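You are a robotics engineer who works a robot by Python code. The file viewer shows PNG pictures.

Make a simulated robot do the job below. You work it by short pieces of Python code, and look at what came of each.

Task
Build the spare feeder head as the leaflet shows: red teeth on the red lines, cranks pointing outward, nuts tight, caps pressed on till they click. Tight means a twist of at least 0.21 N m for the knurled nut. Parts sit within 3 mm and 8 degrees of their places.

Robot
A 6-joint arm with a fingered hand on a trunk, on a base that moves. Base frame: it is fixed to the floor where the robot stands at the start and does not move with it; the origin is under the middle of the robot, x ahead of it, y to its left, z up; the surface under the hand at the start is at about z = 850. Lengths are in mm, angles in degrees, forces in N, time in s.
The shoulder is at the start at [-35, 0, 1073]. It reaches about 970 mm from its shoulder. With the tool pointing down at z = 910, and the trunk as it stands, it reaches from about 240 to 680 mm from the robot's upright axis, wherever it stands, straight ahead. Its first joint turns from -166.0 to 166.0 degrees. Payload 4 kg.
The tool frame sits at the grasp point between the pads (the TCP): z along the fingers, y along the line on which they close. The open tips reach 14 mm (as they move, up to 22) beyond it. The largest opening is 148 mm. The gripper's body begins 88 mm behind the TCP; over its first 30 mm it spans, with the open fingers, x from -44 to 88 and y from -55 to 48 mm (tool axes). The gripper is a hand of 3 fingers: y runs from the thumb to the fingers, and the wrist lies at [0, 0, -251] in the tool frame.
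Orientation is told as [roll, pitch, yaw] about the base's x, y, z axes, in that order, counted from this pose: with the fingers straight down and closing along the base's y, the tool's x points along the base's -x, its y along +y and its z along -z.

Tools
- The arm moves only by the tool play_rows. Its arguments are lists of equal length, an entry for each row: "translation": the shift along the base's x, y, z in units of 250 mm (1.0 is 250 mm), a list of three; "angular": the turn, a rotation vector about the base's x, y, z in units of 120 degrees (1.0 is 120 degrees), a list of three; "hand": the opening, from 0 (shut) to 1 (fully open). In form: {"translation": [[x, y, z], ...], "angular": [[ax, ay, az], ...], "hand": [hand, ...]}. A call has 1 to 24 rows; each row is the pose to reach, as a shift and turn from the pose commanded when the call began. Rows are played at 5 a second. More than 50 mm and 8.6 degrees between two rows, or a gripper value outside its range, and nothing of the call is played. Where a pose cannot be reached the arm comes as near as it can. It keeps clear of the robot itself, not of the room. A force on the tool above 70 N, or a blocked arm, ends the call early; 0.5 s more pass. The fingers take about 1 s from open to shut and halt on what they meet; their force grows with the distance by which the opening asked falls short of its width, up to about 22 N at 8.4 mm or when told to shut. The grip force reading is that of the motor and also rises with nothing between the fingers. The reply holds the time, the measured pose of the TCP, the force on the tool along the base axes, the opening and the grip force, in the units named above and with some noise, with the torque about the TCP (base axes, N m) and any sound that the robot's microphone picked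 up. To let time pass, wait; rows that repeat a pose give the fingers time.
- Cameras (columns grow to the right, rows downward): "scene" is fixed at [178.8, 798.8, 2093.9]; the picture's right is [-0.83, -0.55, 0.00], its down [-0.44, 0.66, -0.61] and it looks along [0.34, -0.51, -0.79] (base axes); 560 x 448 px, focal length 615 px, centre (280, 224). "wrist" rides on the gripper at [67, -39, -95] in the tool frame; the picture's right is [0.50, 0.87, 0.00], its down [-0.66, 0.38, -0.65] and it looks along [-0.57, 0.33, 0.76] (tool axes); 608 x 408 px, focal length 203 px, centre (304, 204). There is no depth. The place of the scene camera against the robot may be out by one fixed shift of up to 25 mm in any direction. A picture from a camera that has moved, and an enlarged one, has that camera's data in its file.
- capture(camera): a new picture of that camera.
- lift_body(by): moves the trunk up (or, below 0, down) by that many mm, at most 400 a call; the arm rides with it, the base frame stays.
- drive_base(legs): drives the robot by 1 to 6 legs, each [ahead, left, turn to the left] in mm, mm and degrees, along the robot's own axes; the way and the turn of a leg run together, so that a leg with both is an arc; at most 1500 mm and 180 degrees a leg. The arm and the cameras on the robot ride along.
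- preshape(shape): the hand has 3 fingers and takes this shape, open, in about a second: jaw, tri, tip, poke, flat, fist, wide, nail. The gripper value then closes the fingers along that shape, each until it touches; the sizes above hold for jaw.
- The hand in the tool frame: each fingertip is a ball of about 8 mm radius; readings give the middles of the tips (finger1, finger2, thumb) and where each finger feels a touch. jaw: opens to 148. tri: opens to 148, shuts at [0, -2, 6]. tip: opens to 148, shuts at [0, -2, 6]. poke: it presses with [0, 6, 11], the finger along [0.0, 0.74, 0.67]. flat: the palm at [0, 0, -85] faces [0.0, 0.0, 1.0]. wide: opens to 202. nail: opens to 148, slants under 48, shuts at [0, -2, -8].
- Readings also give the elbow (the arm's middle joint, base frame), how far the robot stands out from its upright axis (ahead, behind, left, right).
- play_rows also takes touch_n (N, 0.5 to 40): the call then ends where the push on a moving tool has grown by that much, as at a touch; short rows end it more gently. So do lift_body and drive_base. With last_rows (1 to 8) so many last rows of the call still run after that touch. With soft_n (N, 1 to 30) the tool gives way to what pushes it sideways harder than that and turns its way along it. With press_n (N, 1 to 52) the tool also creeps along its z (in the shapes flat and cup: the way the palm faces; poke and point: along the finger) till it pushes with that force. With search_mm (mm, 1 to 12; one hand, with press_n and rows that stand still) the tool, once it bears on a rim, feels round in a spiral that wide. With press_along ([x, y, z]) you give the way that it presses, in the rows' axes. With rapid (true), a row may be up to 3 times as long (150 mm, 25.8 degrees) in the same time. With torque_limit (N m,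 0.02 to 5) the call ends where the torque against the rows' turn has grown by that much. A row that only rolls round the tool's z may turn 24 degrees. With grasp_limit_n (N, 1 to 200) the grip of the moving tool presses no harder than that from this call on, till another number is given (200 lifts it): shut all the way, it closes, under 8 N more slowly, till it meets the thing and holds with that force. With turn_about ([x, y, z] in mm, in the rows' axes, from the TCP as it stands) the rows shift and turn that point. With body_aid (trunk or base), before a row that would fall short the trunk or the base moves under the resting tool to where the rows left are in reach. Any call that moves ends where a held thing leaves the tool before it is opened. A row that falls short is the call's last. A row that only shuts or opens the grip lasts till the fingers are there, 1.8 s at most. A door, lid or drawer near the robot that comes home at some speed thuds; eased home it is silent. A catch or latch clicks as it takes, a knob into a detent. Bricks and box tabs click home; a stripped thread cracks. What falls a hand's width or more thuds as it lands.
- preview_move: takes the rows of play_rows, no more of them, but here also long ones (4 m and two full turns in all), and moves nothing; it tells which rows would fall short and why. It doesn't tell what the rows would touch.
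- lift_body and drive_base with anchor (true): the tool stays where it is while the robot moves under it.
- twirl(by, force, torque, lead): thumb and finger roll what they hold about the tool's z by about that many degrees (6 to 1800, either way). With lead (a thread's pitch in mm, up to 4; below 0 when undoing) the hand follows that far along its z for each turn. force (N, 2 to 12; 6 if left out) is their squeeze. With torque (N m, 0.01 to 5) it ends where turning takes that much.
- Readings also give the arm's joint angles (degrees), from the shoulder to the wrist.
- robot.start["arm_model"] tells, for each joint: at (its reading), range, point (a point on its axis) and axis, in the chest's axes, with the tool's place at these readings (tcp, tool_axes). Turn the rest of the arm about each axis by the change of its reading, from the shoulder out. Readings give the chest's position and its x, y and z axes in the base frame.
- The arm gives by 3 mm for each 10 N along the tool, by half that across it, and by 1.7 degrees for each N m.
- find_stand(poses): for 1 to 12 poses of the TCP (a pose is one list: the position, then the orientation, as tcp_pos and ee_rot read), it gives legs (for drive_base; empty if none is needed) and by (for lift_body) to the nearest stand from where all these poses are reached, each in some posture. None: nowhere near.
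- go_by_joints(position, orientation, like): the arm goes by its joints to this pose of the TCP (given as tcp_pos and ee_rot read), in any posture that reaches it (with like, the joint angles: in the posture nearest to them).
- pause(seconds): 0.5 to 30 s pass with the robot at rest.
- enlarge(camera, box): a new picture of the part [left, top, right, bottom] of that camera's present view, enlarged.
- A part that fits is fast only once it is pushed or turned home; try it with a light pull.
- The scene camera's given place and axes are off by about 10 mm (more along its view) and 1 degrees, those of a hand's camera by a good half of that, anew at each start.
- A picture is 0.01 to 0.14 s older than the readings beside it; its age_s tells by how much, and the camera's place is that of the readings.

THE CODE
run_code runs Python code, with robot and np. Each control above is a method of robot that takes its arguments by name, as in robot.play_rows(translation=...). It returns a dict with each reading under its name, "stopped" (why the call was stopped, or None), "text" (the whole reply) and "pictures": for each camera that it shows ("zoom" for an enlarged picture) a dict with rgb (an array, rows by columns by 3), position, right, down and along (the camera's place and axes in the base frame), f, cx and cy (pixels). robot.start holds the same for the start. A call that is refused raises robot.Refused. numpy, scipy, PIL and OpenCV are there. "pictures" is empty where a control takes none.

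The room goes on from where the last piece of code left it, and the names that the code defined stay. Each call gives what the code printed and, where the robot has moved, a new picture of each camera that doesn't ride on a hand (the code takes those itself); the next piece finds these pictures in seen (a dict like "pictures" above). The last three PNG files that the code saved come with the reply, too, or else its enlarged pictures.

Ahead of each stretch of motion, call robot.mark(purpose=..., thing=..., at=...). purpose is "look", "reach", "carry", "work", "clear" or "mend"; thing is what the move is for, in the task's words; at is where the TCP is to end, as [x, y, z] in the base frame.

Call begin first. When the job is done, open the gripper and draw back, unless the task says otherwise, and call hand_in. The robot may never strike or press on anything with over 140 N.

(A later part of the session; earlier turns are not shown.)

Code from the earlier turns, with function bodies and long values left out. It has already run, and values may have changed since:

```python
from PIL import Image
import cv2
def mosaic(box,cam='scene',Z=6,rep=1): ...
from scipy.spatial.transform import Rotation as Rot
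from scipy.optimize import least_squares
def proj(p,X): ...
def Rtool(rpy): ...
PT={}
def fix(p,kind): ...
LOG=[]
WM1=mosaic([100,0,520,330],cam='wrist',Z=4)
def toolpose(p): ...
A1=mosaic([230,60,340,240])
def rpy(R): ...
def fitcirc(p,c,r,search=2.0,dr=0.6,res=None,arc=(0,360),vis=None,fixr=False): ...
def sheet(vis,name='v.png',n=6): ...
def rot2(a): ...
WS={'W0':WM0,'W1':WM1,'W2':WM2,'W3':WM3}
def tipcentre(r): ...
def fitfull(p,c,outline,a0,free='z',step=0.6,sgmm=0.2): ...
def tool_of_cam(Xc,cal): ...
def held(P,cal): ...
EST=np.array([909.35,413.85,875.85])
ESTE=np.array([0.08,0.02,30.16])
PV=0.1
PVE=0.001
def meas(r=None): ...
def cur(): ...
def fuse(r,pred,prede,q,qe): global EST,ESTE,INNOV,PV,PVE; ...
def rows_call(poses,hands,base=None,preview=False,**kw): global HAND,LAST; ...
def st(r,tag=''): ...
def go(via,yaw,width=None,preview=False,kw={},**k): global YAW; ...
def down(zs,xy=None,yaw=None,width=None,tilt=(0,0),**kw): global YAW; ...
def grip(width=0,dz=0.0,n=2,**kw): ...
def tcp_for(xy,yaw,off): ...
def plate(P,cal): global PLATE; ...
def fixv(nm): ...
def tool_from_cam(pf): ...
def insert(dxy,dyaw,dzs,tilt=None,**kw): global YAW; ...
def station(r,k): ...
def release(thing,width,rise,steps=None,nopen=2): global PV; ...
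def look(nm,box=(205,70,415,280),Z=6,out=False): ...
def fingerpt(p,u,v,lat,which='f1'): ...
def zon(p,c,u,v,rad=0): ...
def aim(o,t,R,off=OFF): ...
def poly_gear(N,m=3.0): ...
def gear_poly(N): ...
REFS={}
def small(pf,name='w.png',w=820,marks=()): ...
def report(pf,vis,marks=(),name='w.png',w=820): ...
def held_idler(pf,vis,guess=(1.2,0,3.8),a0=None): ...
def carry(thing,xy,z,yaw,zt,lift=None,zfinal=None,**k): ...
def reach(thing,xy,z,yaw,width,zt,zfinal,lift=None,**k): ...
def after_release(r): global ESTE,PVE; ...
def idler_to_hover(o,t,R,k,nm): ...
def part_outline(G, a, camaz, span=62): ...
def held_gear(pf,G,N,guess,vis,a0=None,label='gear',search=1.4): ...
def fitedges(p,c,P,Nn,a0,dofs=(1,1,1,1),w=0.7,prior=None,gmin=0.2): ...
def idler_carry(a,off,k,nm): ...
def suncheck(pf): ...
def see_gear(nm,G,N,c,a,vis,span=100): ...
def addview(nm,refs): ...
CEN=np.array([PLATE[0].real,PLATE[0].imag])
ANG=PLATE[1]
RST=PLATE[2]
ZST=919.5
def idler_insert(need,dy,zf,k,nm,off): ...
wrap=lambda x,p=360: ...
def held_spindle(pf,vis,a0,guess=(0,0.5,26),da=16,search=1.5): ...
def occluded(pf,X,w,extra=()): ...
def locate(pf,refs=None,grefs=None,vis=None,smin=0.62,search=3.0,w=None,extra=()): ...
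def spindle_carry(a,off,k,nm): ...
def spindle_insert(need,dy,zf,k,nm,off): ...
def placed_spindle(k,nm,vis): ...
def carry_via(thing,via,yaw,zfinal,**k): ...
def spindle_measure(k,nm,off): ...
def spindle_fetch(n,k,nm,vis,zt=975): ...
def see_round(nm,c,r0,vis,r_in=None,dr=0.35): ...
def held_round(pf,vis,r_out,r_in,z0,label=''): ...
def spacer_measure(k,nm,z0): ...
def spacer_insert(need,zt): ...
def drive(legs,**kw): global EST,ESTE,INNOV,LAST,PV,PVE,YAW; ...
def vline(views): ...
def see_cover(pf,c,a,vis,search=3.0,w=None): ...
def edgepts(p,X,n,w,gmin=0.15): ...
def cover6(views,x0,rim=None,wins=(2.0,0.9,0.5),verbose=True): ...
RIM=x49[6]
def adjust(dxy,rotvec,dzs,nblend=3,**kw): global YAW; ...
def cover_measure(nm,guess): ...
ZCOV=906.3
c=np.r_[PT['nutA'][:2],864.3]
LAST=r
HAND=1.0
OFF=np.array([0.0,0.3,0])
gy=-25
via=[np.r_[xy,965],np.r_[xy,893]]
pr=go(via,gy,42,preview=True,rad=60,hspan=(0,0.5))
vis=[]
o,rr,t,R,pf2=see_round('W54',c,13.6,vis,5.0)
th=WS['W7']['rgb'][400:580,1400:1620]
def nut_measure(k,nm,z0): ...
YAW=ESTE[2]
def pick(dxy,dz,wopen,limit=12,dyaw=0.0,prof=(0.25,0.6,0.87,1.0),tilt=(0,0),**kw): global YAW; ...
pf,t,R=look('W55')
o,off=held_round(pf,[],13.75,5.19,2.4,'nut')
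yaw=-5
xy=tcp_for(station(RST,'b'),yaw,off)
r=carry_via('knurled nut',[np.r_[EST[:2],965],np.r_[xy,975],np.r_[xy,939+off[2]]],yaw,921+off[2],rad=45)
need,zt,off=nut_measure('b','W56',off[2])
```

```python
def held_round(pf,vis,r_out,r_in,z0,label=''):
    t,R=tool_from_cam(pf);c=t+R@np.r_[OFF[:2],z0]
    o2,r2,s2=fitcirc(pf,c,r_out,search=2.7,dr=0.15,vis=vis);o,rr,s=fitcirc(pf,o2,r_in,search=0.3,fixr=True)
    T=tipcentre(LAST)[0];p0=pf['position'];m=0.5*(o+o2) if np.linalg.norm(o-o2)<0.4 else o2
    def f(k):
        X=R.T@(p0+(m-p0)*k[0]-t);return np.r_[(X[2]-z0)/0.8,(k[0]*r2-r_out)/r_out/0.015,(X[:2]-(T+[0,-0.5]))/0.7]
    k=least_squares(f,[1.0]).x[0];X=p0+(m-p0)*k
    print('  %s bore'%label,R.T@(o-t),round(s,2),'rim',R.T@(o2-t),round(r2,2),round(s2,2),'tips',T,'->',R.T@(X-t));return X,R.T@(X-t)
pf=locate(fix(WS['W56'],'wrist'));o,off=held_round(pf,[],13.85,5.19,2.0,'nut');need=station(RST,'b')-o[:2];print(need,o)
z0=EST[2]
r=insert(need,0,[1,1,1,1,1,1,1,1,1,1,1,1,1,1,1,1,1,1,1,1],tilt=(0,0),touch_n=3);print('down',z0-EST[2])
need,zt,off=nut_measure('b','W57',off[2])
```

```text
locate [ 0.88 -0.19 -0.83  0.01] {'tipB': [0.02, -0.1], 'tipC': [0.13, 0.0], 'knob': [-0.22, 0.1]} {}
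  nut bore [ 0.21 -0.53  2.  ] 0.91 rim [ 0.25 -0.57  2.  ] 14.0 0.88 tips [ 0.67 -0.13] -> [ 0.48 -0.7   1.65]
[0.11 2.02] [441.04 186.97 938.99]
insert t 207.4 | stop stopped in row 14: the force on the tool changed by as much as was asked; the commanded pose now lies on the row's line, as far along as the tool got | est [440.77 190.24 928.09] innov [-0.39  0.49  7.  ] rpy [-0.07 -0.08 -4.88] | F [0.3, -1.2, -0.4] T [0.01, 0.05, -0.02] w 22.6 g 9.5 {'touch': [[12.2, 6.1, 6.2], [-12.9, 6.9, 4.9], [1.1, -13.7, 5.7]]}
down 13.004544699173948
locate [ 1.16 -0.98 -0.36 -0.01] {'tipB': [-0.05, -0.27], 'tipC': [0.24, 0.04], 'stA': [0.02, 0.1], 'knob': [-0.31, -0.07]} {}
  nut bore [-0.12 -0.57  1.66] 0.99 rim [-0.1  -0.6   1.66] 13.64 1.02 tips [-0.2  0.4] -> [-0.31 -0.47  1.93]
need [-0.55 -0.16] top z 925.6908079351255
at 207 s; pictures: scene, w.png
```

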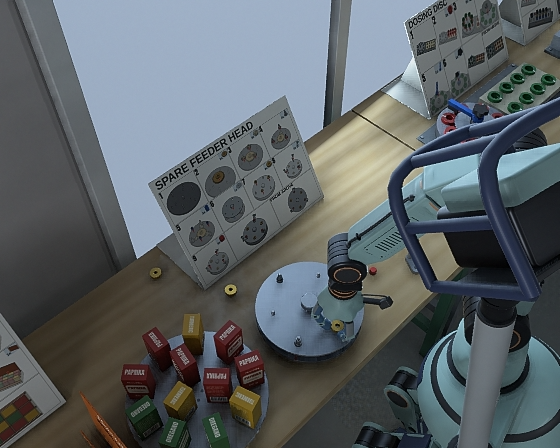

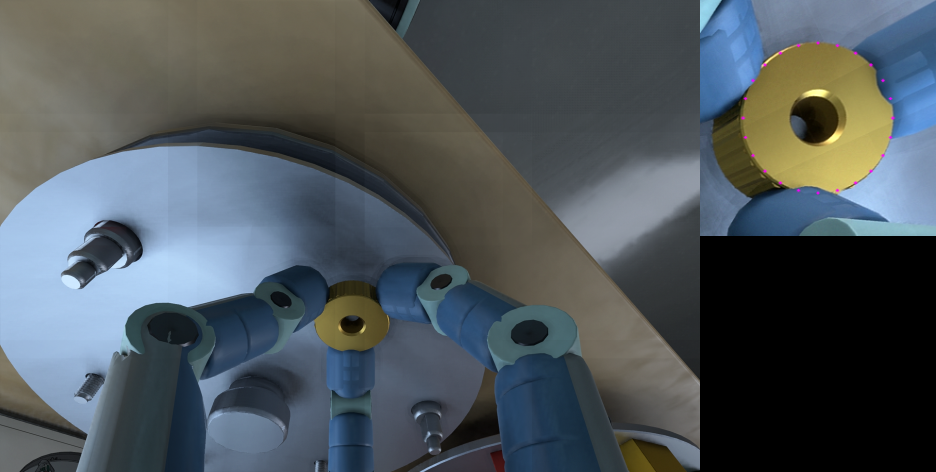

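```python
def twirl(**kw):
    global LAST,EST,ESTE,PV,PVE,YAW,INNOV,HAND
    r=robot.twirl(**kw);LAST=r;LOG.append(r['text']);t,e=meas(r);e[2]=ESTE[2]+wrap(e[2]-ESTE[2]);INNOV=t-EST;EST,ESTE,PV,PVE=t,e,np.full(3,0.4),0.003;YAW=e[2];HAND=r['width']/148
    st(r,'twirl');print('   joints',r['joint angles']);return r
def nut_height(k,nm,z):
    pf,t,R=look(nm,box=(90,0,520,290),Z=5);pf=locate(pf,extra=[(t+R@[0,0,0],t+R@[0,0,16],15)]);c=np.r_[station(RST,k),z];vis=[]
    o,rr,s=fitcirc(pf,c,13.8,search=3,dr=0.2,vis=vis);d=o-pf['position'];lam=((c[:2]-pf['position'][:2])@d[:2])/(d[:2]@d[:2]);X=pf['position']+lam*d
    print('nut top z',round(X[2],2),'side',X[:2]-c[:2],'r',round(rr*lam,2),'tool',tool_from_cam(pf)[0]);report(pf,vis,w=700);return X[2]
robot.mark(purpose='work',thing='knurled nut',at=[float(EST[0]),float(EST[1]),923.5])
r=twirl(by=360,force=6,torque=0.26,lead=1.25)
zn=nut_height('b','W58',924.5)
```

```text
twirl t 226.4 | stop None | est [441.21 189.98 926.33] innov [ 0.44 -0.26 -1.76] rpy [ -0.27  -0.49 174.9 ] | F [0.1, -0.4, 0.4] T [-0.01, -0.01, 0.0] w 30.3 g 0.0 {'mean force': [0.19, -0.02, 0.37]}
   >> mean force: [0.19, -0.02, 0.37]
   >> fingers rolled: 360.0
   >> strokes: 3
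   joints [-24.3, -3.8, 0.0, 140.7, -6.3, 34.7, 123.8]
locate [-0.3  -1.68 -0.05  0.  ] {'tipC': [0.0, 0.0]} {}
nut top z 924.32 side [ 0.11 -0.23] r 13.97 tool [441.24 188.19 926.57]
at 226 s; pictures: scene, w.png
```

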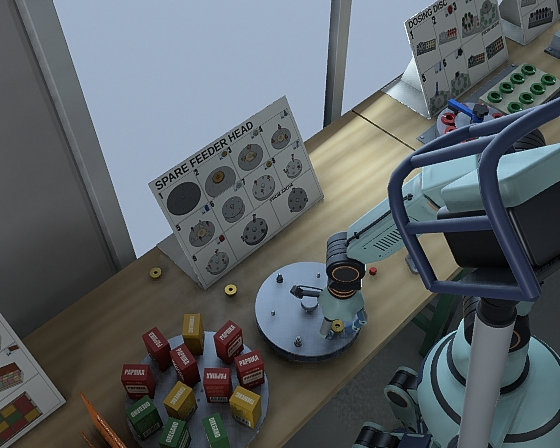

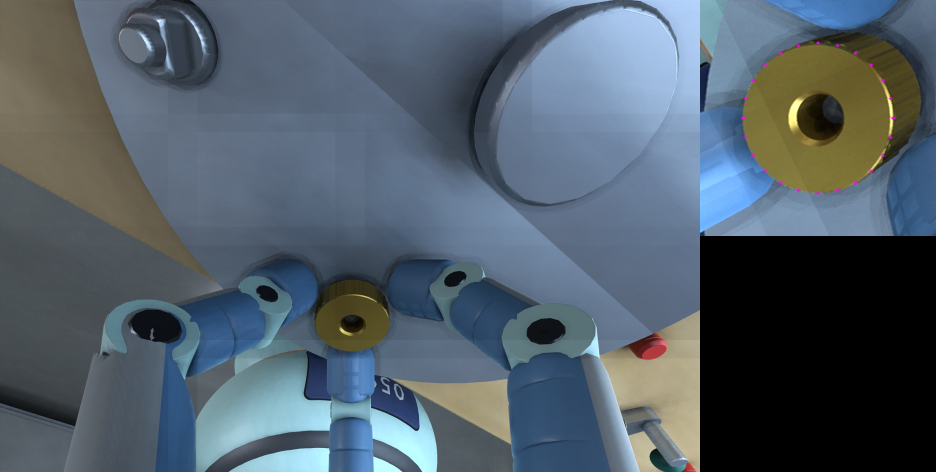

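```python
def fixyaw(r):
    global YAW
    j=r['joint angles'];est=-j[0]-j[6]-90;ESTE[2]=est+wrap(ESTE[2]-est);YAW=ESTE[2]
fixyaw(r)
r=twirl(by=1800,force=6,torque=0.26,lead=1.25);fixyaw(r)
zn=nut_height('b','W59',921.3)
```

```text
twirl t 293.4 | stop None | est [440.73 191.22 922.2 ] innov [-0.48  1.24 -4.14] rpy [  -0.6    -0.67 -215.55] | F [-0.1, -0.3, 0.8] T [0.0, 0.02, 0.02] w 31.8 g 0.0 {'mean force': [-0.02, 0.02, 0.51], 'touch': [None, [-17.3, 12.8, 14.7], None]}
   >> mean force: [-0.02, 0.02, 0.51]
   >> fingers rolled: 1110.0
   >> strokes: 7
   joints [-23.8, -3.3, 0.0, 141.4, -5.6, 33.0, 153.1]
locate [ 0.35 -2.15  0.14  0.  ] {'tipB': [-0.0, 0.0]} {}
nut top z 920.59 side [0.08 0.95] r 14.06 tool [441.19 189.35 922.01]
at 293 s; pictures: scene, w.png
```

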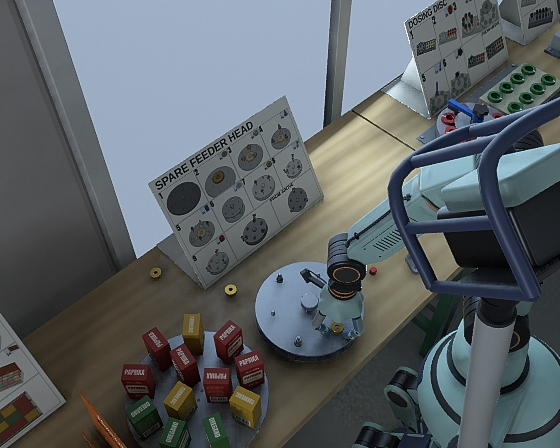

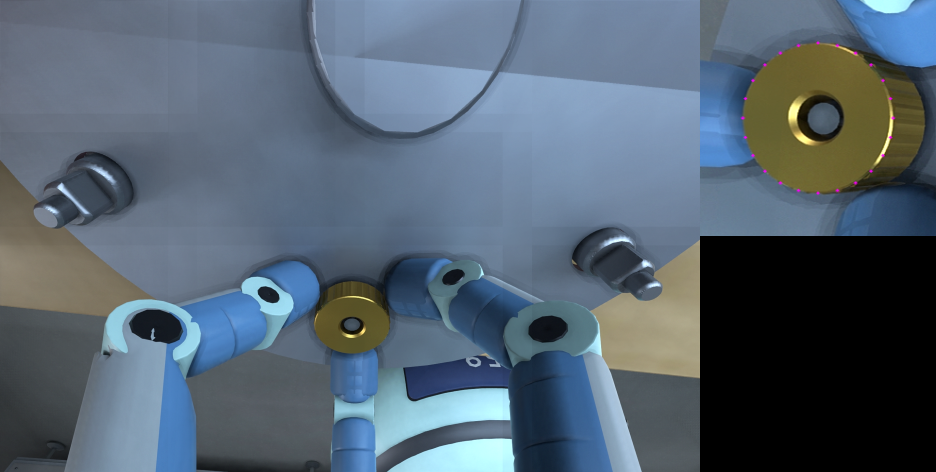

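```python
print(LOG[-1]);print('---');print(LOG[-2][-300:]);print({k:v for k,v in LAST.items() if k not in('text','pictures')}.keys())
```

```text
time_s: 293.4
tcp_pos: [440.5, 190.7, 922.8]
ee_rot: [-0.6, -0.7, 144.5]
contact_force: [-0.1, -0.3, 0.8]
mean force: [-0.02, 0.02, 0.51]
wrist_torque: [0.0, 0.02, 0.02]
width: 31.8
grasp_force: 0.0
shape: tip
fingertips: [[20.1, 10.4, 4.6], [-18.3, 11.4, 6.1], [-0.2, -23.0, 5.5]]
touch: [-, [-17.3, 12.8, 14.7], -]
joint angles: [-23.8, -3.3, 0.0, 141.4, -5.6, 33.0, 153.1]
elbow: [246.0, 85.1, 1437.8]
trunk travel left (down, up): [-225.0, 92.0]
robot x, y, heading: [207.0, 77.8, -0.4]
stands out: [346.0, 302.0, 356.0, 260.0]
chest position: [139.1, 79.0, 1077.7]
chest axes: [[0.9856, -0.0102, -0.1686], [0.0103, 0.9999, 0.0], [0.1686, -0.0017, 0.9857]]
fingers rolled: 1110.0
strokes: 7
---
.4, 1439.8]
trunk travel left (down, up): [-225.0, 92.0]
robot x, y, heading: [207.0, 77.8, -0.4]
stands out: [336.0, 302.0, 356.0, 260.0]
chest position: [139.1, 79.0, 1077.7]
chest axes: [[0.9856, -0.0102, -0.1686], [0.0104, 0.9999, 0.0], [0.1686, -0.0017, 0.9857]]
fingers rolled: 360.0
strokes: 3
dict_keys(['stopped', 'time_s', 'tcp_pos', 'ee_rot', 'contact_force', 'mean force', 'wrist_torque', 'width', 'grasp_force', 'shape', 'fingertips', 'touch', 'joint angles', 'elbow', 'trunk travel left (down, up)', 'robot x, y, heading', 'stands out', 'chest position', 'chest axes', 'fingers rolled', 'strokes'])
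at 293 s; pictures: none, as the robot has not moved
```

```python
def rollrows(angles,widths,dzs=None,**kw):
    """pure rolls about the tool's z (positive = clockwise from above), cumulative angles"""
    global LAST,HAND,EST,ESTE,PV,PVE,YAW,INNOV
    t,R=cur();ax=R[:,2];n=len(angles);dzs=np.zeros(n) if dzs is None else np.array(dzs,float)
    r=robot.play_rows(translation=[[0,0,float(d)/250] for d in dzs],angular=[(ax*a/120).tolist() for a in angles],hand=[float(w)/148 for w in widths],**kw)
    LAST=r;HAND=widths[-1]/148;LOG.append(r['text']);tm,e=meas(r);pred=EST+[0,0,dzs[-1] if not r['stopped'] else dzs[-1]/2];INNOV=tm-pred;EST=pred+0.4*INNOV;ESTE=e;PV=np.full(3,0.3);PVE=0.003;fixyaw(r)
    st(r,'roll');print('   J7',r['joint angles'][6]);return r
t,R=cur()
r=rows_call([(t+[0,0,0.5],Rtool([0,0,ESTE[2]+4])),(t+[0,0,0.9],Rtool([0,0,ESTE[2]+12]))],[35/148]*2,(t,R));YAW=ESTE[2]
r=rollrows([-20,-44,-68,-92,-116,-140,-164,-188,-205,-212,-212,-212],[35]*10+[0,0],grasp_limit_n=12)
print(r['fingertips'])
r=rollrows(list(np.cumsum([3,5]+[6]*22)),[0]*24,torque_limit=0.27)
```

```text
roll t 298.0 | stop None | est [441.17 190.64 922.1 ] innov [ 0.77  0.04 -0.22] rpy [ 0.17 -0.02  8.19] | F [-1.1, -0.4, -0.9] T [-0.04, 0.0, -0.04] w 22.4 g 11.6 {'mean force': [-0.47, -0.12, 1.07], 'touch': [[11.2, 6.1, 5.3], [-11.8, 6.5, 5.5], [0.0, -14.9, 4.9]]}
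   >> mean force: [-0.47, -0.12, 1.07]
   J7 -68.6
[[14.4, 8.4, 5.3], [-15.2, 8.8, 5.9], [-0.1, -17.6, 4.9]]
roll t 302.5 | stop stopped in row 14: the torque grew by the amount asked; the commanded pose is now the measured one | est [441.41 191.44 921.83] innov [ 0.59  2.01 -0.68] rpy [  0.19   0.23 -64.88] | F [0.6, 1.1, -0.4] T [0.02, 0.02, 0.22] w 22.2 g 11.9 {'touch': [[9.3, 6.4, 5.1], [-13.4, 7.1, 5.0], [-0.2, -14.3, 4.9]]}
   J7 4.6
at 303 s; pictures: scene
```

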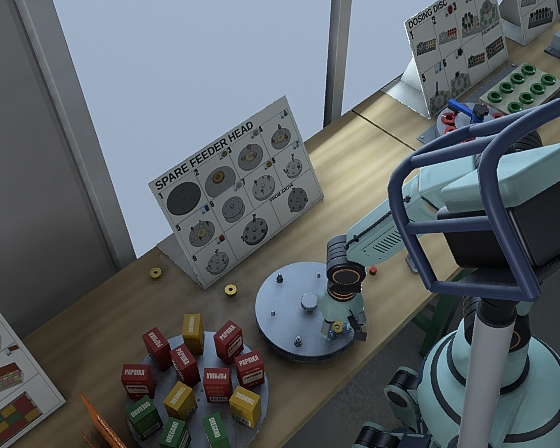

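```python
r=rollrows([1.5,3,4.5,6,7.5,9,10.5,12],[0]*8,torque_limit=0.09)
```

```text
roll t 305.0 | stop None | est [442.09 191.02 921.79] innov [ 1.72 -1.04 -0.09] rpy [  0.4    0.08 -77.16] | F [4.5, -3.8, 0.4] T [0.0, -0.04, 0.09] w 23.0 g 12.5 {'touch': [[9.9, 8.5, 4.7], [-12.3, 2.2, 4.6], [0.6, -14.7, 4.5]]}
   J7 16.8
at 305 s; pictures: scene
```

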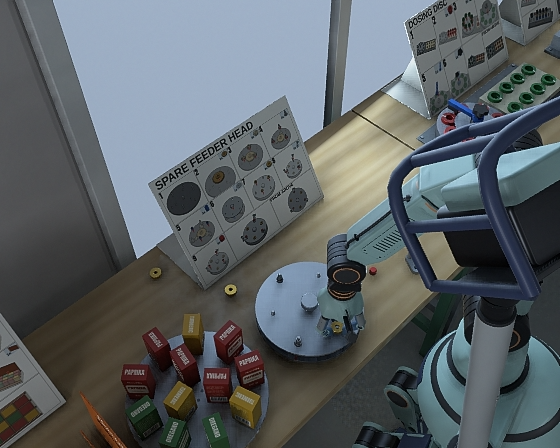

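```python
r=rollrows([0,0,0,0],[33,33,0,0],dzs=[0,0.3,0.3,0.3],grasp_limit_n=200);print(r['fingertips'])
r=rollrows(list(np.cumsum([1,1.5]+[2]*20)),[0]*22,torque_limit=0.30);print(r['fingertips'])
```

```text
roll t 307.5 | stop None | est [441.99 190.93 921.83] innov [-0.27 -0.23 -0.65] rpy [  0.32   0.13 -77.07] | F [1.0, -1.2, 0.1] T [-0.03, 0.07, -0.01] w 24.6 g 15.7 {'mean force': [0.1, -0.25, 0.62], 'touch': [[11.2, 5.5, 5.1], [-12.6, 7.1, 5.5], [1.2, -15.8, 5.7]]}
   >> mean force: [0.1, -0.25, 0.62]
   J7 17.1
[[13.3, 8.6, 4.2], [-15.9, 8.8, 5.3], [-0.5, -20.1, 5.3]]
roll t 312.1 | stop stopped in row 16: the torque grew by the amount asked; the commanded pose is now the measured one | est [442.37 191.79 921.55] innov [ 0.95  2.14 -0.7 ] rpy [  -0.06    0.6  -104.87] | F [1.7, 0.6, 0.3] T [-0.03, 0.0, 0.34] w 22.7 g 21.6 {'touch': [[7.7, 7.6, 3.8], [-10.6, 9.1, 5.1], [0.6, -13.7, 3.6]]}
   J7 44.0
[[9.8, 6.5, 4.2], [-12.1, 11.3, 4.5], [-0.9, -17.7, 3.7]]
at 312 s; pictures: scene
```

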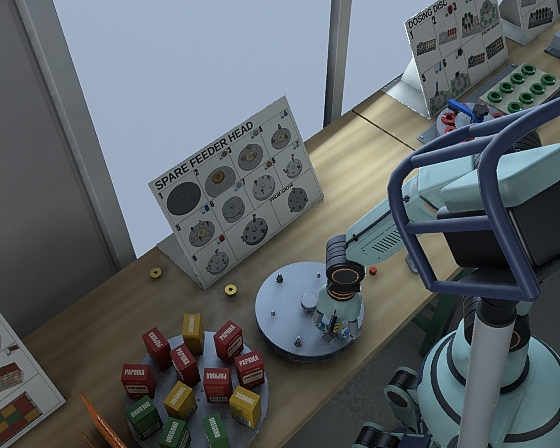

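```python
r=release('knurled nut',40,46,steps=[0.08,0.3,0.62,0.88,1.0]);after_release(r)
pf,t,R=look('W60',box=(90,0,520,290),Z=4);pf=locate(pf);vis=[]
o,rr,s=fitcirc(pf,np.r_[station(RST,'b'),920.4],13.8,search=2,vis=vis);print('nut',o[:2]-station(RST,'b'),rr);report(pf,vis,w=600,name='w0.png')
c=np.r_[PT['nutC'][:2],864.3];gy=17;xy=tcp_for(c[:2],gy,OFF)
r=reach('knurled nut',xy,893,gy,42,975,867,rad=55,turn=(0.02,0.9))
E=mosaic([245,245,375,366],Z=6);Ef=fix(E,'scene');xs=cover6([Ef],np.r_[CEN,906.3,ANG,0,0,RIM],rim=RIM)
vis=[];o,rr,t,R,pf2=see_round('W61',c,13.75,vis,5.1);report(pf2,vis,w=500)
```

```text
release t 314.5 | stop None | est [440.88 192.63 967.3 ] innov [-1.84  1.03 -0.32] rpy [  -0.1     0.58 -105.18] | F [-0.5, 0.7, 0.3] T [0.01, 0.04, -0.06] w 40.1 g 0.0 
locate [ 0.38 -1.68 -1.03 -0.07] {'tipC': [-0.07, -0.06], 'stC': [0.03, 0.03]} {}
nut [-0.26 -0.21] 13.882917540922506
21 rows; every row is in reach
go 21 rows t 319.0 | stop None | est [716.53 211.27 892.91] innov [ 2.26  0.22 -0.1 ] rpy [ 0.   -0.02 16.98] | F [0.5, 0.0, 0.4] T [0.01, -0.01, 0.0] w 41.7 g 0.1 
cover6 [522.58 170.89 906.66 -12.94  -0.08  -0.13 121.11] [29] med 0.047
W61 [715.95 210.38 864.3 ] 13.77 1.1 (array([716.12, 210.56, 864.3 ]), np.float64(5.123619085034729), np.float64(1.0928096983958449)) aim [-1.03 -1.33] depth 28.6
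at 319 s; pictures: scene, w0.png, w.png
```

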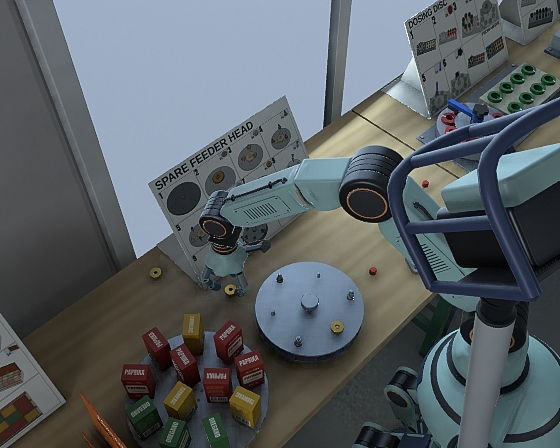

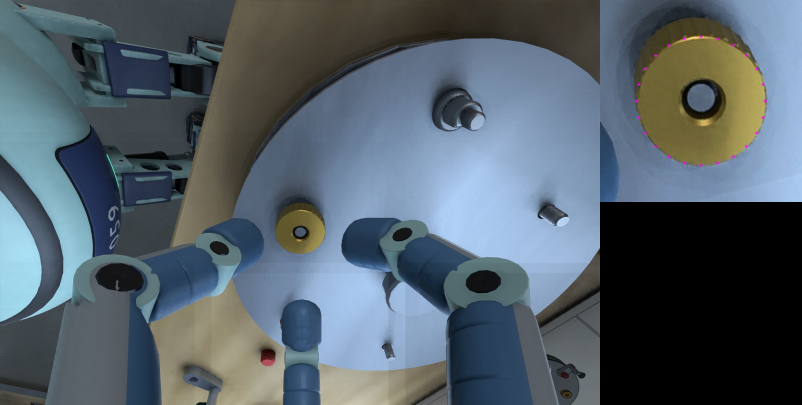

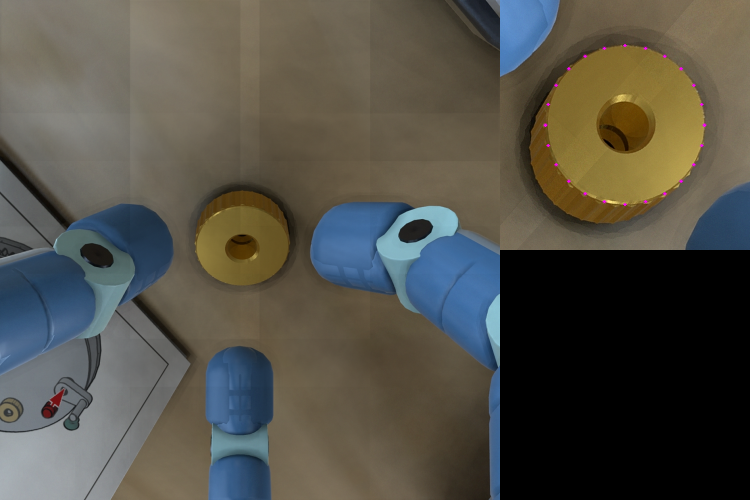

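```python
r=pick(aim(o,t,R,OFF),-(t[2]-o[2]-2.3),39,limit=12)
pf,t,R=look('W62');o,off=held_round(pf,[],13.85,5.19,2.2,'nut')
assert 19<r['width']<30 and r['grasp_force']>6
yaw=88;xy=tcp_for(station(RST,'c'),yaw,off);REFS.pop('stC');REFS['nutb']=(np.r_[station(RST,'b'),920.3],13.85)
r=carry_via('knurled nut',[np.r_[EST[:2],965],np.r_[xy,975],np.r_[xy,938.5+off[2]]],yaw,926+off[2],rad=45,turn=(0.15,0.95));print(r['joint angles'])
need,zt,off=nut_measure('c','W63',off[2])
```

```text
pick t 321.3 | stop None | est [715.48 209.9  866.74] innov [-0.06 -0.1   0.25] rpy [-0.01 -0.06 17.  ] | F [0.8, -0.1, 0.4] T [-0.03, -0.02, -0.01] w 23.2 g 8.7 {'mean force': [-0.09, 0.29, -0.03], 'touch': [[10.8, 5.5, 5.1], [-13.8, 6.5, 6.5], [-1.2, -13.1, 5.2]]}
   >> mean force: [-0.09, 0.29, -0.03]
   tips [[15.9, 9.0, 5.3], [-17.8, 10.0, 5.6], [0.1, -17.2, 6.0]] (array([-1.19,  1.44]), np.float64(18.686053010805438))
  nut bore [-0.86  0.08  2.2 ] 1.03 rim [-0.56  0.1   2.2 ] 13.77 0.9 tips [-1.19  1.44] -> [-1.07  0.31  2.7 ]
14 rows; every row is in reach
go 14 rows t 324.5 | stop None | est [579.15 232.11 940.51] innov [-0.68  1.23 -1.04] rpy [ 0.07  0.06 87.86] | F [0.2, 0.3, -0.7] T [0.01, 0.02, 0.0] w 24.1 g 12.3 {'touch': [[10.8, 6.1, 4.9], [-13.6, 7.9, 4.5], [-1.6, -13.4, 5.0]]}
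[-22.5, 11.8, 0.0, 114.3, -5.2, 45.2, -152.6]
locate [-1.35 -0.65  0.1   0.  ] {'knob': [0.0, 0.0]} {}
  nut bore [-1.72  0.52  2.7 ] 0.85 rim [-1.44  0.28  2.7 ] 13.87 0.84 tips [-1.42  1.22] -> [-1.51  0.36  2.6 ]
need [ 2.21 -0.71] top z 937.5889378617601
at 325 s; pictures: scene, w.png
```

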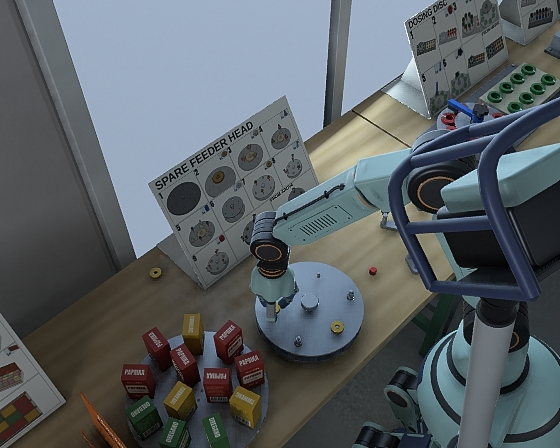

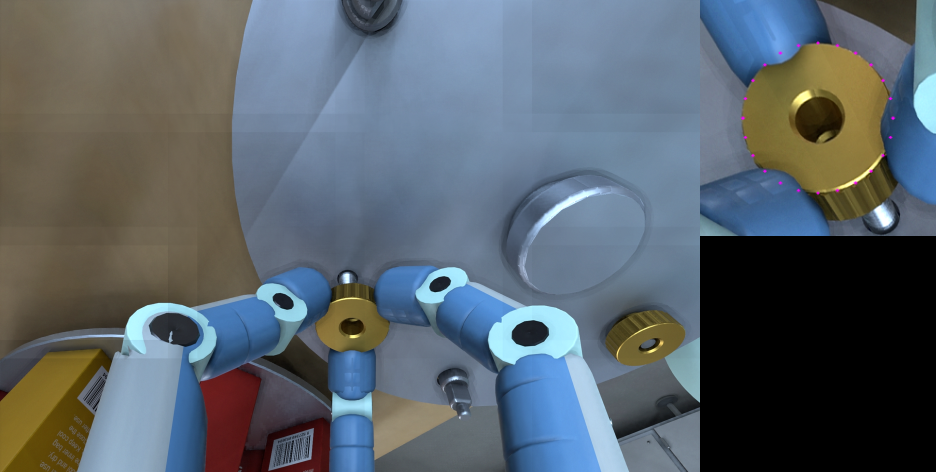

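```python
COVC=np.array([522.68,170.87]);COVA=-12.88
def covpt(r_,k):
    a=np.radians(COVA+{'A':0,'B':-120,'C':120,'a':-60,'b':180,'c':60}[k]);return COVC+r_*np.array([np.cos(a),np.sin(a)])
pf=fix(WS['W63'],'wrist');vis=[];camaz=rpy(tool_from_cam(pf)[1])[2]+210
for n,X,rr,arc in [('hole c',np.r_[covpt(RST,'c'),ZCOV],4.6,(camaz-80,camaz+80)),('tipC',REFS['tipC'][0],2.6,(0,360)),('stB',np.r_[station(RST,'b'),ZST],3.0,(0,360)),('nutb',REFS['nutb'][0],13.85,(0,360)),('knob',REFS['knob'][0],18.1,(0,360)),('holeA',np.r_[covpt(96,'A'),ZCOV],8.55,(camaz+100,camaz+260))]:
    o_,_,s_=fitcirc(pf,X,rr,search=2.5,fixr=True,arc=arc,vis=vis);print(n,o_[:2]-X[:2],round(s_,2))
sheet(vis,'w.png')
```

```text
hole c [1.38 0.5 ] 1.3
tipC [1.76 0.81] 0.44
stB [1.29 0.8 ] 1.01
nutb [0.83 0.92] 1.0
knob [1.45 0.65] 1.09
holeA [1.7  0.36] 1.18
at 325 s; pictures: w.png
```

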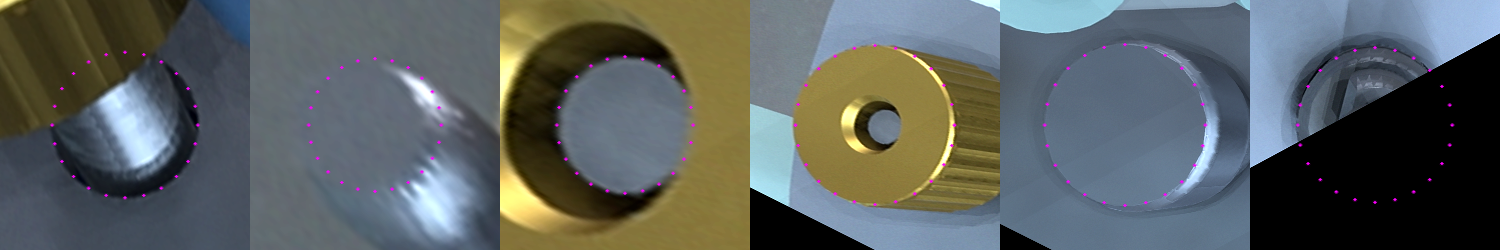

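```python
def nut_set(need,zt):
    z0=EST[2];h=zt-925.9;st_=np.array([1.2,1.2,1.2,1.2,1.5,1.7,1.7,1.2,1,1,1,1,1,1,1]);st_[:2]+=(h-12)/2
    r=insert(need,0,st_,tilt=(0,0),touch_n=3);print('down',z0-EST[2],'of',h)
nut_set(need,zt)
pf,t,R=look('W64',box=(90,0,520,290),Z=5);vis=[];pf=locate(pf,extra=[(t+R@[0,0,0],t+R@[0,0,16],15)]);o,off=held_round(pf,vis,13.85,5.19,2.5,'nut');t,R=tool_from_cam(pf);print(o,station(RST,'c'),t);report(pf,vis,w=600)
```

```text
insert t 326.5 | stop stopped in row 7: the force on the tool changed by as much as was asked; the commanded pose now lies on the row's line, as far along as the tool got | est [580.69 230.29 935.25] innov [-0.67 -1.16 12.33] rpy [ 0.01  0.04 87.78] | F [-0.2, -0.3, 0.7] T [0.0, 0.0, -0.03] w 24.4 g 11.8 {'touch': [[10.8, 6.3, 5.3], [-14.1, 5.7, 5.1], [-1.6, -12.7, 4.7]]}
down 5.261922051735496 of 11.68893786176011
locate [-0.94 -0.25  0.08  0.  ] {'knob': [0.0, 0.0]} {}
  nut bore [-2.06 -0.05  2.5 ] 0.9 rim [-1.73 -0.31  2.5 ] 13.96 0.89 tips [-1.37  1.17] -> [-1.73 -0.31  2.49]
[579.8  231.78 933.07] [579.33 232.37] [579.42 230.07 935.57]
at 326 s; pictures: scene, w.png
```

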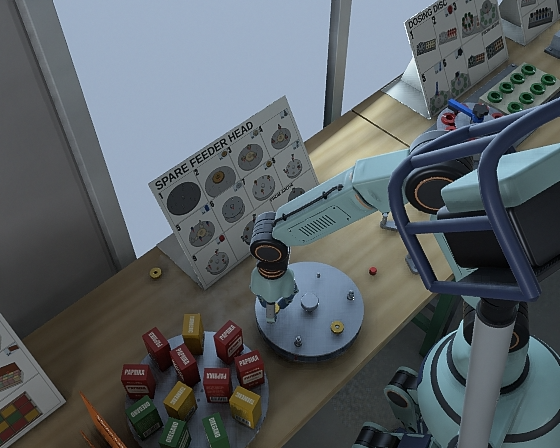

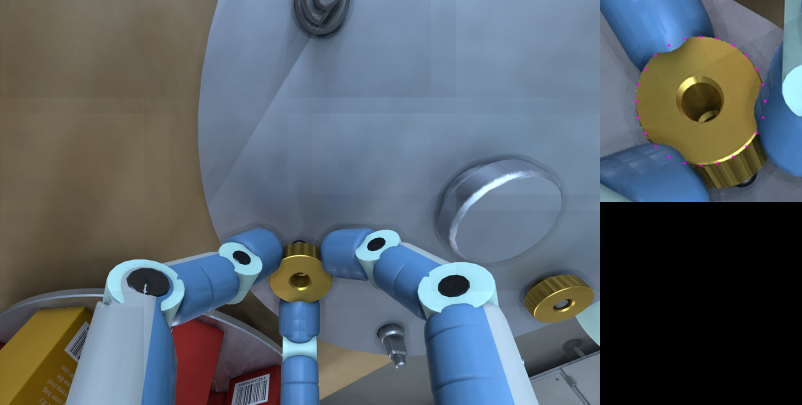

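```python
z0=EST[2]
r=insert(np.array([-0.45,0.75]),0,[0,0.7,1,1.2,1.2,1.2,1,1,1,1,1,1],tilt=(0,0),touch_n=5);print('down',z0-EST[2])
pf,t,R=look('W65',box=(90,0,520,290),Z=5);vis=[];pf=locate(pf,extra=[(t+R@[0,0,0],t+R@[0,0,16],15)]);o,off=held_round(pf,vis,13.85,5.19,2.5,'nut');t,R=tool_from_cam(pf);print(o,station(RST,'c'),t);report(pf,vis,w=600)
```

```text
insert t 329.4 | stop stopped in row 12: the force on the tool changed by as much as was asked; the commanded pose now lies on the row's line, as far along as the tool got | est [580.99 231.96 927.74] innov [0.82 0.95 3.79] rpy [ 0.04  0.01 87.7 ] | F [-1.6, 2.1, 0.3] T [0.01, 0.03, -0.02] w 24.5 g 12.0 {'touch': [[11.3, 6.3, 5.0], [-14.1, 7.0, 5.7], [-0.6, -12.9, 4.7]]}
down 7.511809880922556
locate [0. 0. 0. 0.] {} {}
  nut bore [-1.99  0.32  2.5 ] 0.99 rim [-1.67  0.12  2.5 ] 14.02 0.94 tips [-1.14  1.25] -> [-1.6   0.08  2.19]
[581.24 233.48 925.63] [579.33 232.37] [581.26 231.88 927.81]
at 329 s; pictures: scene, w.png
```

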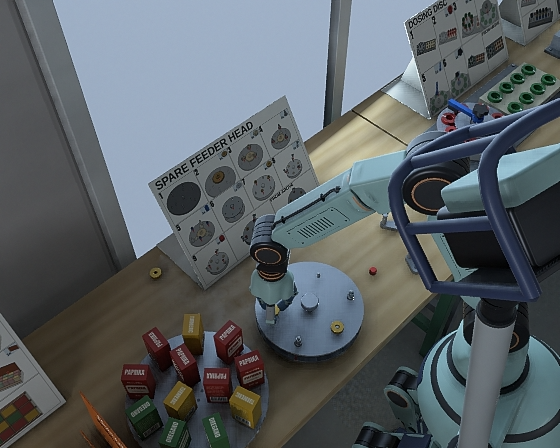

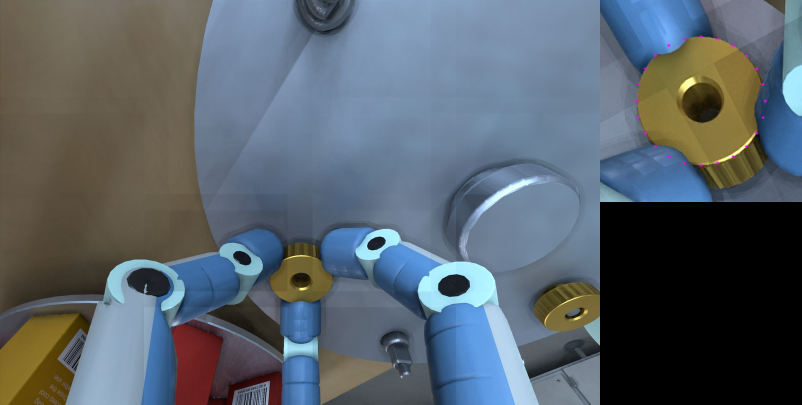

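```python
def rollrows(angles,widths,dzs=None,dxy=(0,0),**kw):
    global LAST,HAND,EST,ESTE,PV,PVE,YAW,INNOV
    t,R=cur();ax=R[:,2];n=len(angles);dzs=np.zeros(n) if dzs is None else np.array(dzs,float)
    tr=[[float(dxy[0])*min(1,(i+1)/3)/250,float(dxy[1])*min(1,(i+1)/3)/250,float(d)/250] for i,d in enumerate(dzs)]
    r=robot.play_rows(translation=tr,angular=[(ax*a/120).tolist() for a in angles],hand=[float(w)/148 for w in widths],**kw)
    LAST=r;HAND=widths[-1]/148;LOG.append(r['text']);tm,e=meas(r);pred=EST+[dxy[0],dxy[1],dzs[-1] if not r['stopped'] else dzs[-1]/2];INNOV=tm-pred;EST=pred+0.4*INNOV;ESTE=e;PV=np.full(3,0.3);PVE=0.003;fixyaw(r)
    st(r,'roll');print('   J7',r['joint angles'][6]);return r
def ramp(total,vmax=23.5):
    for n in range(2,40):
        k=np.arange(1,n+1);v=np.minimum(np.minimum(8*k,9*(n-k+0.8)),vmax)
        if v.sum()>=abs(total): return np.cumsum(v)/v.sum()*total
TURNED=0
def stroke(dxy=(0,0),jend=164,limit=0.15):
    global TURNED
    j0=LAST['joint angles'][6];a=ramp(jend-j0);r=rollrows(list(a),[0]*len(a),dzs=-a*1.25/360,dxy=dxy,torque_limit=limit);TURNED+=r['joint angles'][6]-j0;print('   turned',round(TURNED));return r
def rewind(j=-164,limit=12,dz=0.0,dxy=(0,0)):
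    a=ramp(j-LAST['joint angles'][6]);n=len(a)
    return rollrows([0]+list(a)+[a[-1]],[34]*(n+1)+[0],dzs=np.r_[0,np.linspace(0,dz,n),dz],dxy=dxy,grasp_limit_n=limit)
robot.mark(purpose='work',thing='knurled nut',at=[float(EST[0]),float(EST[1]),922.5])
r=stroke(dxy=(-0.4,1.8))
pf,t,R=look('W66',box=(90,0,520,290),Z=4);vis=[];o,off=held_round(pf,vis,13.85,5.19,2.3,'nut');print(o);report(pf,vis,w=500)
```

```text
roll t 332.9 | stop None | est [580.76 233.4  926.8 ] innov [ 0.42 -0.9   0.42] rpy [  -0.18   -0.3  -228.88] | F [3.1, 1.3, 2.4] T [0.01, -0.05, 0.03] w 24.5 g 12.0 {'touch': [[11.1, 5.5, 5.3], [-14.3, 5.6, 4.5], [-1.0, -12.5, 4.7]]}
   J7 163.6
   turned 316
  nut bore [-1.56 -0.03  2.31] 0.94 rim [-1.21 -0.26  2.31] 14.0 0.86 tips [-1.04  1.2 ] -> [-1.23 -0.25  2.34]
[580.34 233.95 924.7 ]
at 333 s; pictures: scene, w.png
```

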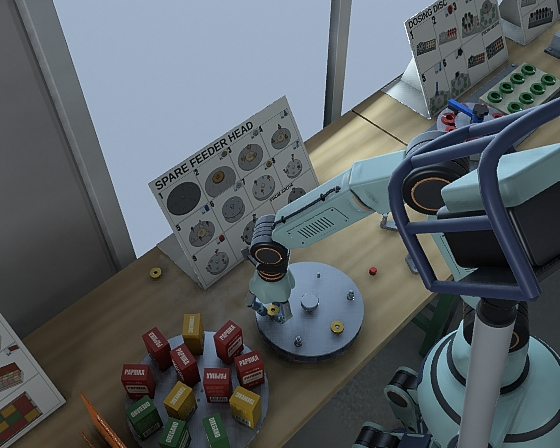

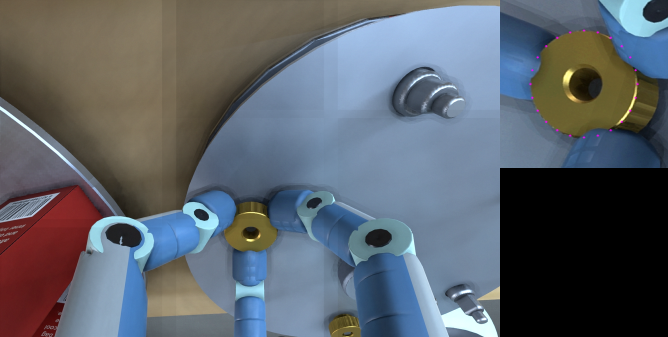

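```python
for i in range(3):
    r=rewind(dxy=(0,0.8) if i==0 else (0,0),dz=0.2 if i==0 else 0);print('   tips',tipcentre(r)[:2])
    r=stroke()
    if r['stopped']: break
pf,t,R=look('W67',box=(90,0,520,290),Z=4);vis=[];o,off=held_round(pf,vis,13.85,5.19,2.3,'nut');print(o);report(pf,vis,w=500)
```

```text
roll t 338.2 | stop None | est [580.79 233.94 926.58] innov [ 0.08 -0.64 -1.06] rpy [ 0.19 -0.16 98.79] | F [-0.5, -1.0, 0.6] T [-0.01, 0.0, -0.01] w 22.4 g 8.3 {'touch': [[12.1, 6.7, 5.9], [-12.5, 5.8, 6.4], [-0.3, -14.9, 6.3]]}
   J7 -163.7
   tips (array([0.5 , 0.04]), np.float64(19.446202780489706))
roll t 342.0 | stop None | est [580.85 233.83 925.39] innov [ 0.16 -0.28 -0.13] rpy [  -0.09   -0.08 -228.84] | F [0.5, -2.0, 0.1] T [0.05, -0.02, 0.03] w 22.3 g 8.2 {'touch': [[11.1, 6.8, 6.0], [-13.4, 6.0, 5.7], [-1.7, -13.7, 5.8]]}
   J7 164.1
   turned 644
roll t 347.6 | stop None | est [580.73 233.86 925.34] innov [-0.31  0.06 -0.13] rpy [-0.15 -0.29 99.19] | F [0.3, 0.2, -0.6] T [-0.01, 0.01, 0.03] w 23.0 g 11.8 {'touch': [[11.8, 6.0, 4.9], [-11.0, 6.2, 6.7], [-0.3, -13.7, 5.7]]}
   J7 -164.2
   tips (array([ 0.43, -0.3 ]), np.float64(19.098513363397238))
roll t 351.2 | stop None | est [580.33 233.83 923.76] innov [-1.01 -0.06 -1.09] rpy [  -0.24   -0.2  -229.28] | F [-1.0, -0.1, 0.1] T [0.02, 0.0, 0.0] w 22.7 g 12.3 {'touch': [[11.9, 6.2, 5.1], [-11.2, 6.2, 5.3], [0.4, -14.8, 6.0]]}
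   J7 164.4
   turned 973
roll t 356.8 | stop None | est [580.54 234.47 923.78] innov [0.53 1.6  0.06] rpy [ 0.   -0.21 99.41] | F [-0.4, 0.6, -0.6] T [0.01, -0.01, 0.04] w 23.3 g 11.9 {'touch': [[13.6, 6.7, 4.5], [-10.6, 6.2, 5.0], [0.5, -12.8, 4.9]]}
   J7 -164.2
   tips (array([0.44, 1.  ]), np.float64(19.00347343766589))
roll t 360.4 | stop None | est [580.45 234.55 922.74] innov [-0.21  0.2   0.24] rpy [  -0.03   -0.33 -229.08] | F [-2.5, 3.1, 0.5] T [0.04, 0.0, 0.06] w 23.5 g 12.0 {'touch': [[13.4, 7.2, 4.1], [-10.7, 6.6, 5.3], [1.4, -13.1, 5.2]]}
   J7 164.0
   turned 1301
  nut bore [-0.37  0.47  2.3 ] 0.82 rim [-0.03  0.13  2.3 ] 14.1 0.92 tips [0.47 0.39] -> [ 0.33 -0.09  1.79]
[580.68 234.58 921.02]
at 360 s; pictures: scene, w.png
```

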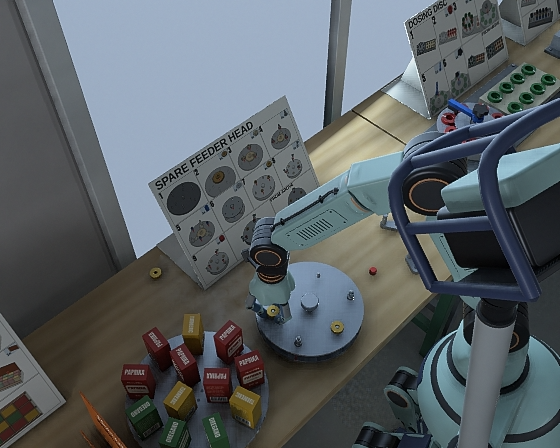

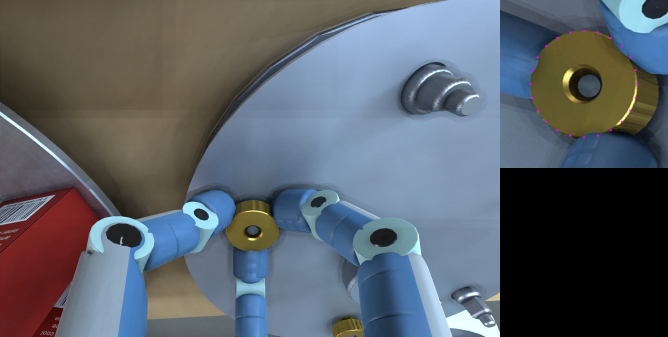

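```python
def final(fast=(8,16,20,20,16,12),slow=8,limit=0.26):
    global TURNED
    j0=LAST['joint angles'][6];a=np.cumsum(list(fast)+[slow]*(24-len(fast)));a=a[a<166-j0]
    r=rollrows(list(a),[0]*len(a),dzs=-np.minimum(a*1.25/360,0.7),torque_limit=limit);TURNED+=r['joint angles'][6]-j0;print('   turned',round(TURNED),r['fingertips']);return r
r=rewind(j=-150,limit=200,dz=0.2,dxy=(-0.3,0.3))
r=final()
```

```text
roll t 366.3 | stop None | est [579.93 234.67 922.68] innov [-0.56 -0.46 -0.65] rpy [ 0.09 -0.   85.13] | F [-0.5, -1.8, 0.1] T [-0.04, -0.02, -0.02] w 22.0 g 17.3 {'touch': [[12.2, 7.2, 5.6], [-11.9, 6.0, 4.4], [-1.2, -13.6, 5.1]]}
   J7 -149.6
roll t 372.4 | stop stopped in row 24: the torque grew by the amount asked; the commanded pose is now the measured one | est [579.95 234.56 922.03] innov [ 0.06 -0.25 -0.75] rpy [   0.32   -0.2  -146.07] | F [-0.6, 1.1, 0.3] T [-0.04, 0.0, 0.28] w 21.8 g 22.3 {'touch': [[12.7, 6.8, 4.9], [-12.1, 6.0, 4.6], [0.3, -12.6, 4.2]]}
   J7 82.5
   turned 1533 [[15.7, 7.1, 4.4], [-16.4, 7.7, 5.8], [0.5, -15.3, 3.7]]
at 372 s; pictures: scene
```

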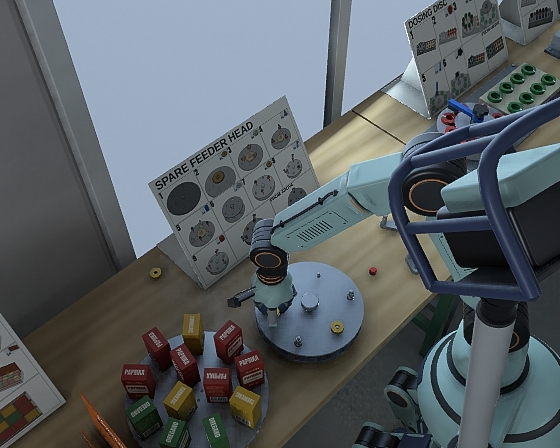

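```python
A1f=fix(A1,'scene');t1,R1=toolpose(WM1);wc=t1+R1@[0,0,-251];ax=np.array([0.338,0.9394,0.0]);ax=Rot.from_euler('z',-0.4,degrees=True).apply(ax);ax/=np.linalg.norm(ax)
s=least_squares(lambda s:proj(A1f,wc+s[0]*ax)-[226,268],[50]);print('cap at',s.x,s.fun)
im=A1['rgb'][:520].copy();e1=np.cross(ax,[0,0,1]);th=np.linspace(0,2*np.pi,80)
for sl,rad,col in((50,40,(255,255,0)),(-50,40,(255,0,255))):
    q=proj(A1f,wc+sl*ax+rad*(np.outer(np.cos(th),e1)+np.outer(np.sin(th),[0,0,1])));cv2.polylines(im,[q.astype(np.int32)],True,col,1)
Image.fromarray(im).save('w.png')
nb=PT['nutB'];lt=PT['lfT'];print(nb,lt,PT['lf2'])
for S in ([215,280],[225,305]):
    er=(nb[:2]-S)/np.linalg.norm(nb[:2]-S);el=np.array([-er[1],er[0]]);print(S,np.linalg.norm(nb[:2]-S),'corner radial, lateral',(lt[:2]-nb[:2])@er,(lt[:2]-nb[:2])@el)
    for f in (0.5,0.7,0.85): P=PT['lf2']+(lt-PT['lf2'])*f;print('   z',P[2].round(),((P[:2]-nb[:2])@er).round(),((P[:2]-nb[:2])@el).round())
```

```text
cap at [39.27] [ -6.54 -13.4 ]
[895.46 271.4  865.23] [ 915.8   210.63 1113.56] [769.12 241.32 855.56]
[215, 280] 680.5147344403722 corner radial, lateral 21.107855378600796 -60.50564059719405
   z 985.0 -52.0 -46.0
   z 1036.0 -23.0 -52.0
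   z 1075.0 -1.0 -56.0
[225, 305] 671.3017787527245 corner radial, lateral 23.357572094581684 -59.67325974510829
   z 985.0 -51.0 -48.0
   z 1036.0 -21.0 -53.0
   z 1075.0 1.0 -56.0
at 372 s; pictures: w.png
```

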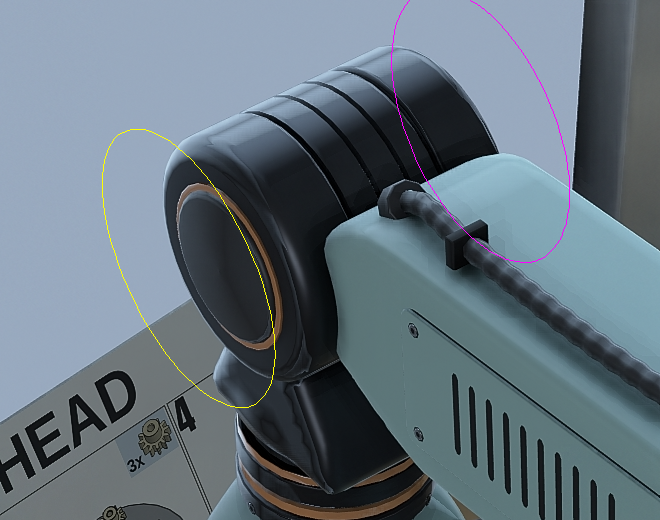

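```python
r=release('knurled nut',40,108,steps=[0.035,0.14,0.35,0.6,0.82,0.95,1.0]);after_release(r)
REFS['nutc']=(np.r_[station(RST,'c'),920.3],13.85)
c=np.r_[PT['nutB'][:2]+[1,0.7],864.3]
robot.mark(purpose='reach',thing='knurled nut',at=[float(c[0]),float(c[1]),867])
r=drive([[44,203,0]]);fixyaw(r)
xy=tcp_for(c[:2],-41,OFF);via=[[800,370,1030],[885,312,965],np.r_[xy+[0,2],915],np.r_[xy,893]]
pr=go(via,-41,42,preview=True,rad=50,turn=(0.0,0.7));assert 'every row' in pr['text']
r=go(via,-41,42,rad=50,turn=(0.0,0.7),kw={})
vis=[];o,rr,t,R,pf2=see_round('W68',c,13.75,vis,5.1);report(pf2,vis,w=500)
```

```text
release t 375.3 | stop None | est [ 579.96  234.69 1030.36] innov [0.01 0.15 0.4 ] rpy [   0.31   -0.23 -146.35] | F [0.2, -0.1, 0.0] T [0.04, -0.03, 0.02] w 42.1 g 0.1 
drive t 378.0 | stop None | est [ 625.99  435.32 1030.04] innov [0. 0. 0.] rpy [   0.36   -0.32 -146.55] | F [-0.7, -0.2, -1.0] T [0.0, 0.0, -0.02] w 42.1 g 0.0 
   base [246.9, 275.4, -0.7] chest [183.8, 279.8, 1077.1]
23 rows; every row is in reach
go 23 rows t 382.8 | stop None | est [895.62 272.36 891.65] innov [-0.73  0.54 -1.52] rpy [ -0.07  -0.1  -41.  ] | F [0.4, 0.4, -0.9] T [0.02, 0.01, 0.01] w 42.2 g 0.0 
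W68 [897.33 272.14 864.3 ] 13.91 1.35 (array([897.01, 272.19, 864.3 ]), np.float64(4.301604288972554), np.float64(1.58976456087949)) aim [ 1.57 -0.88] depth 27.49
at 383 s; pictures: scene, w.png
```

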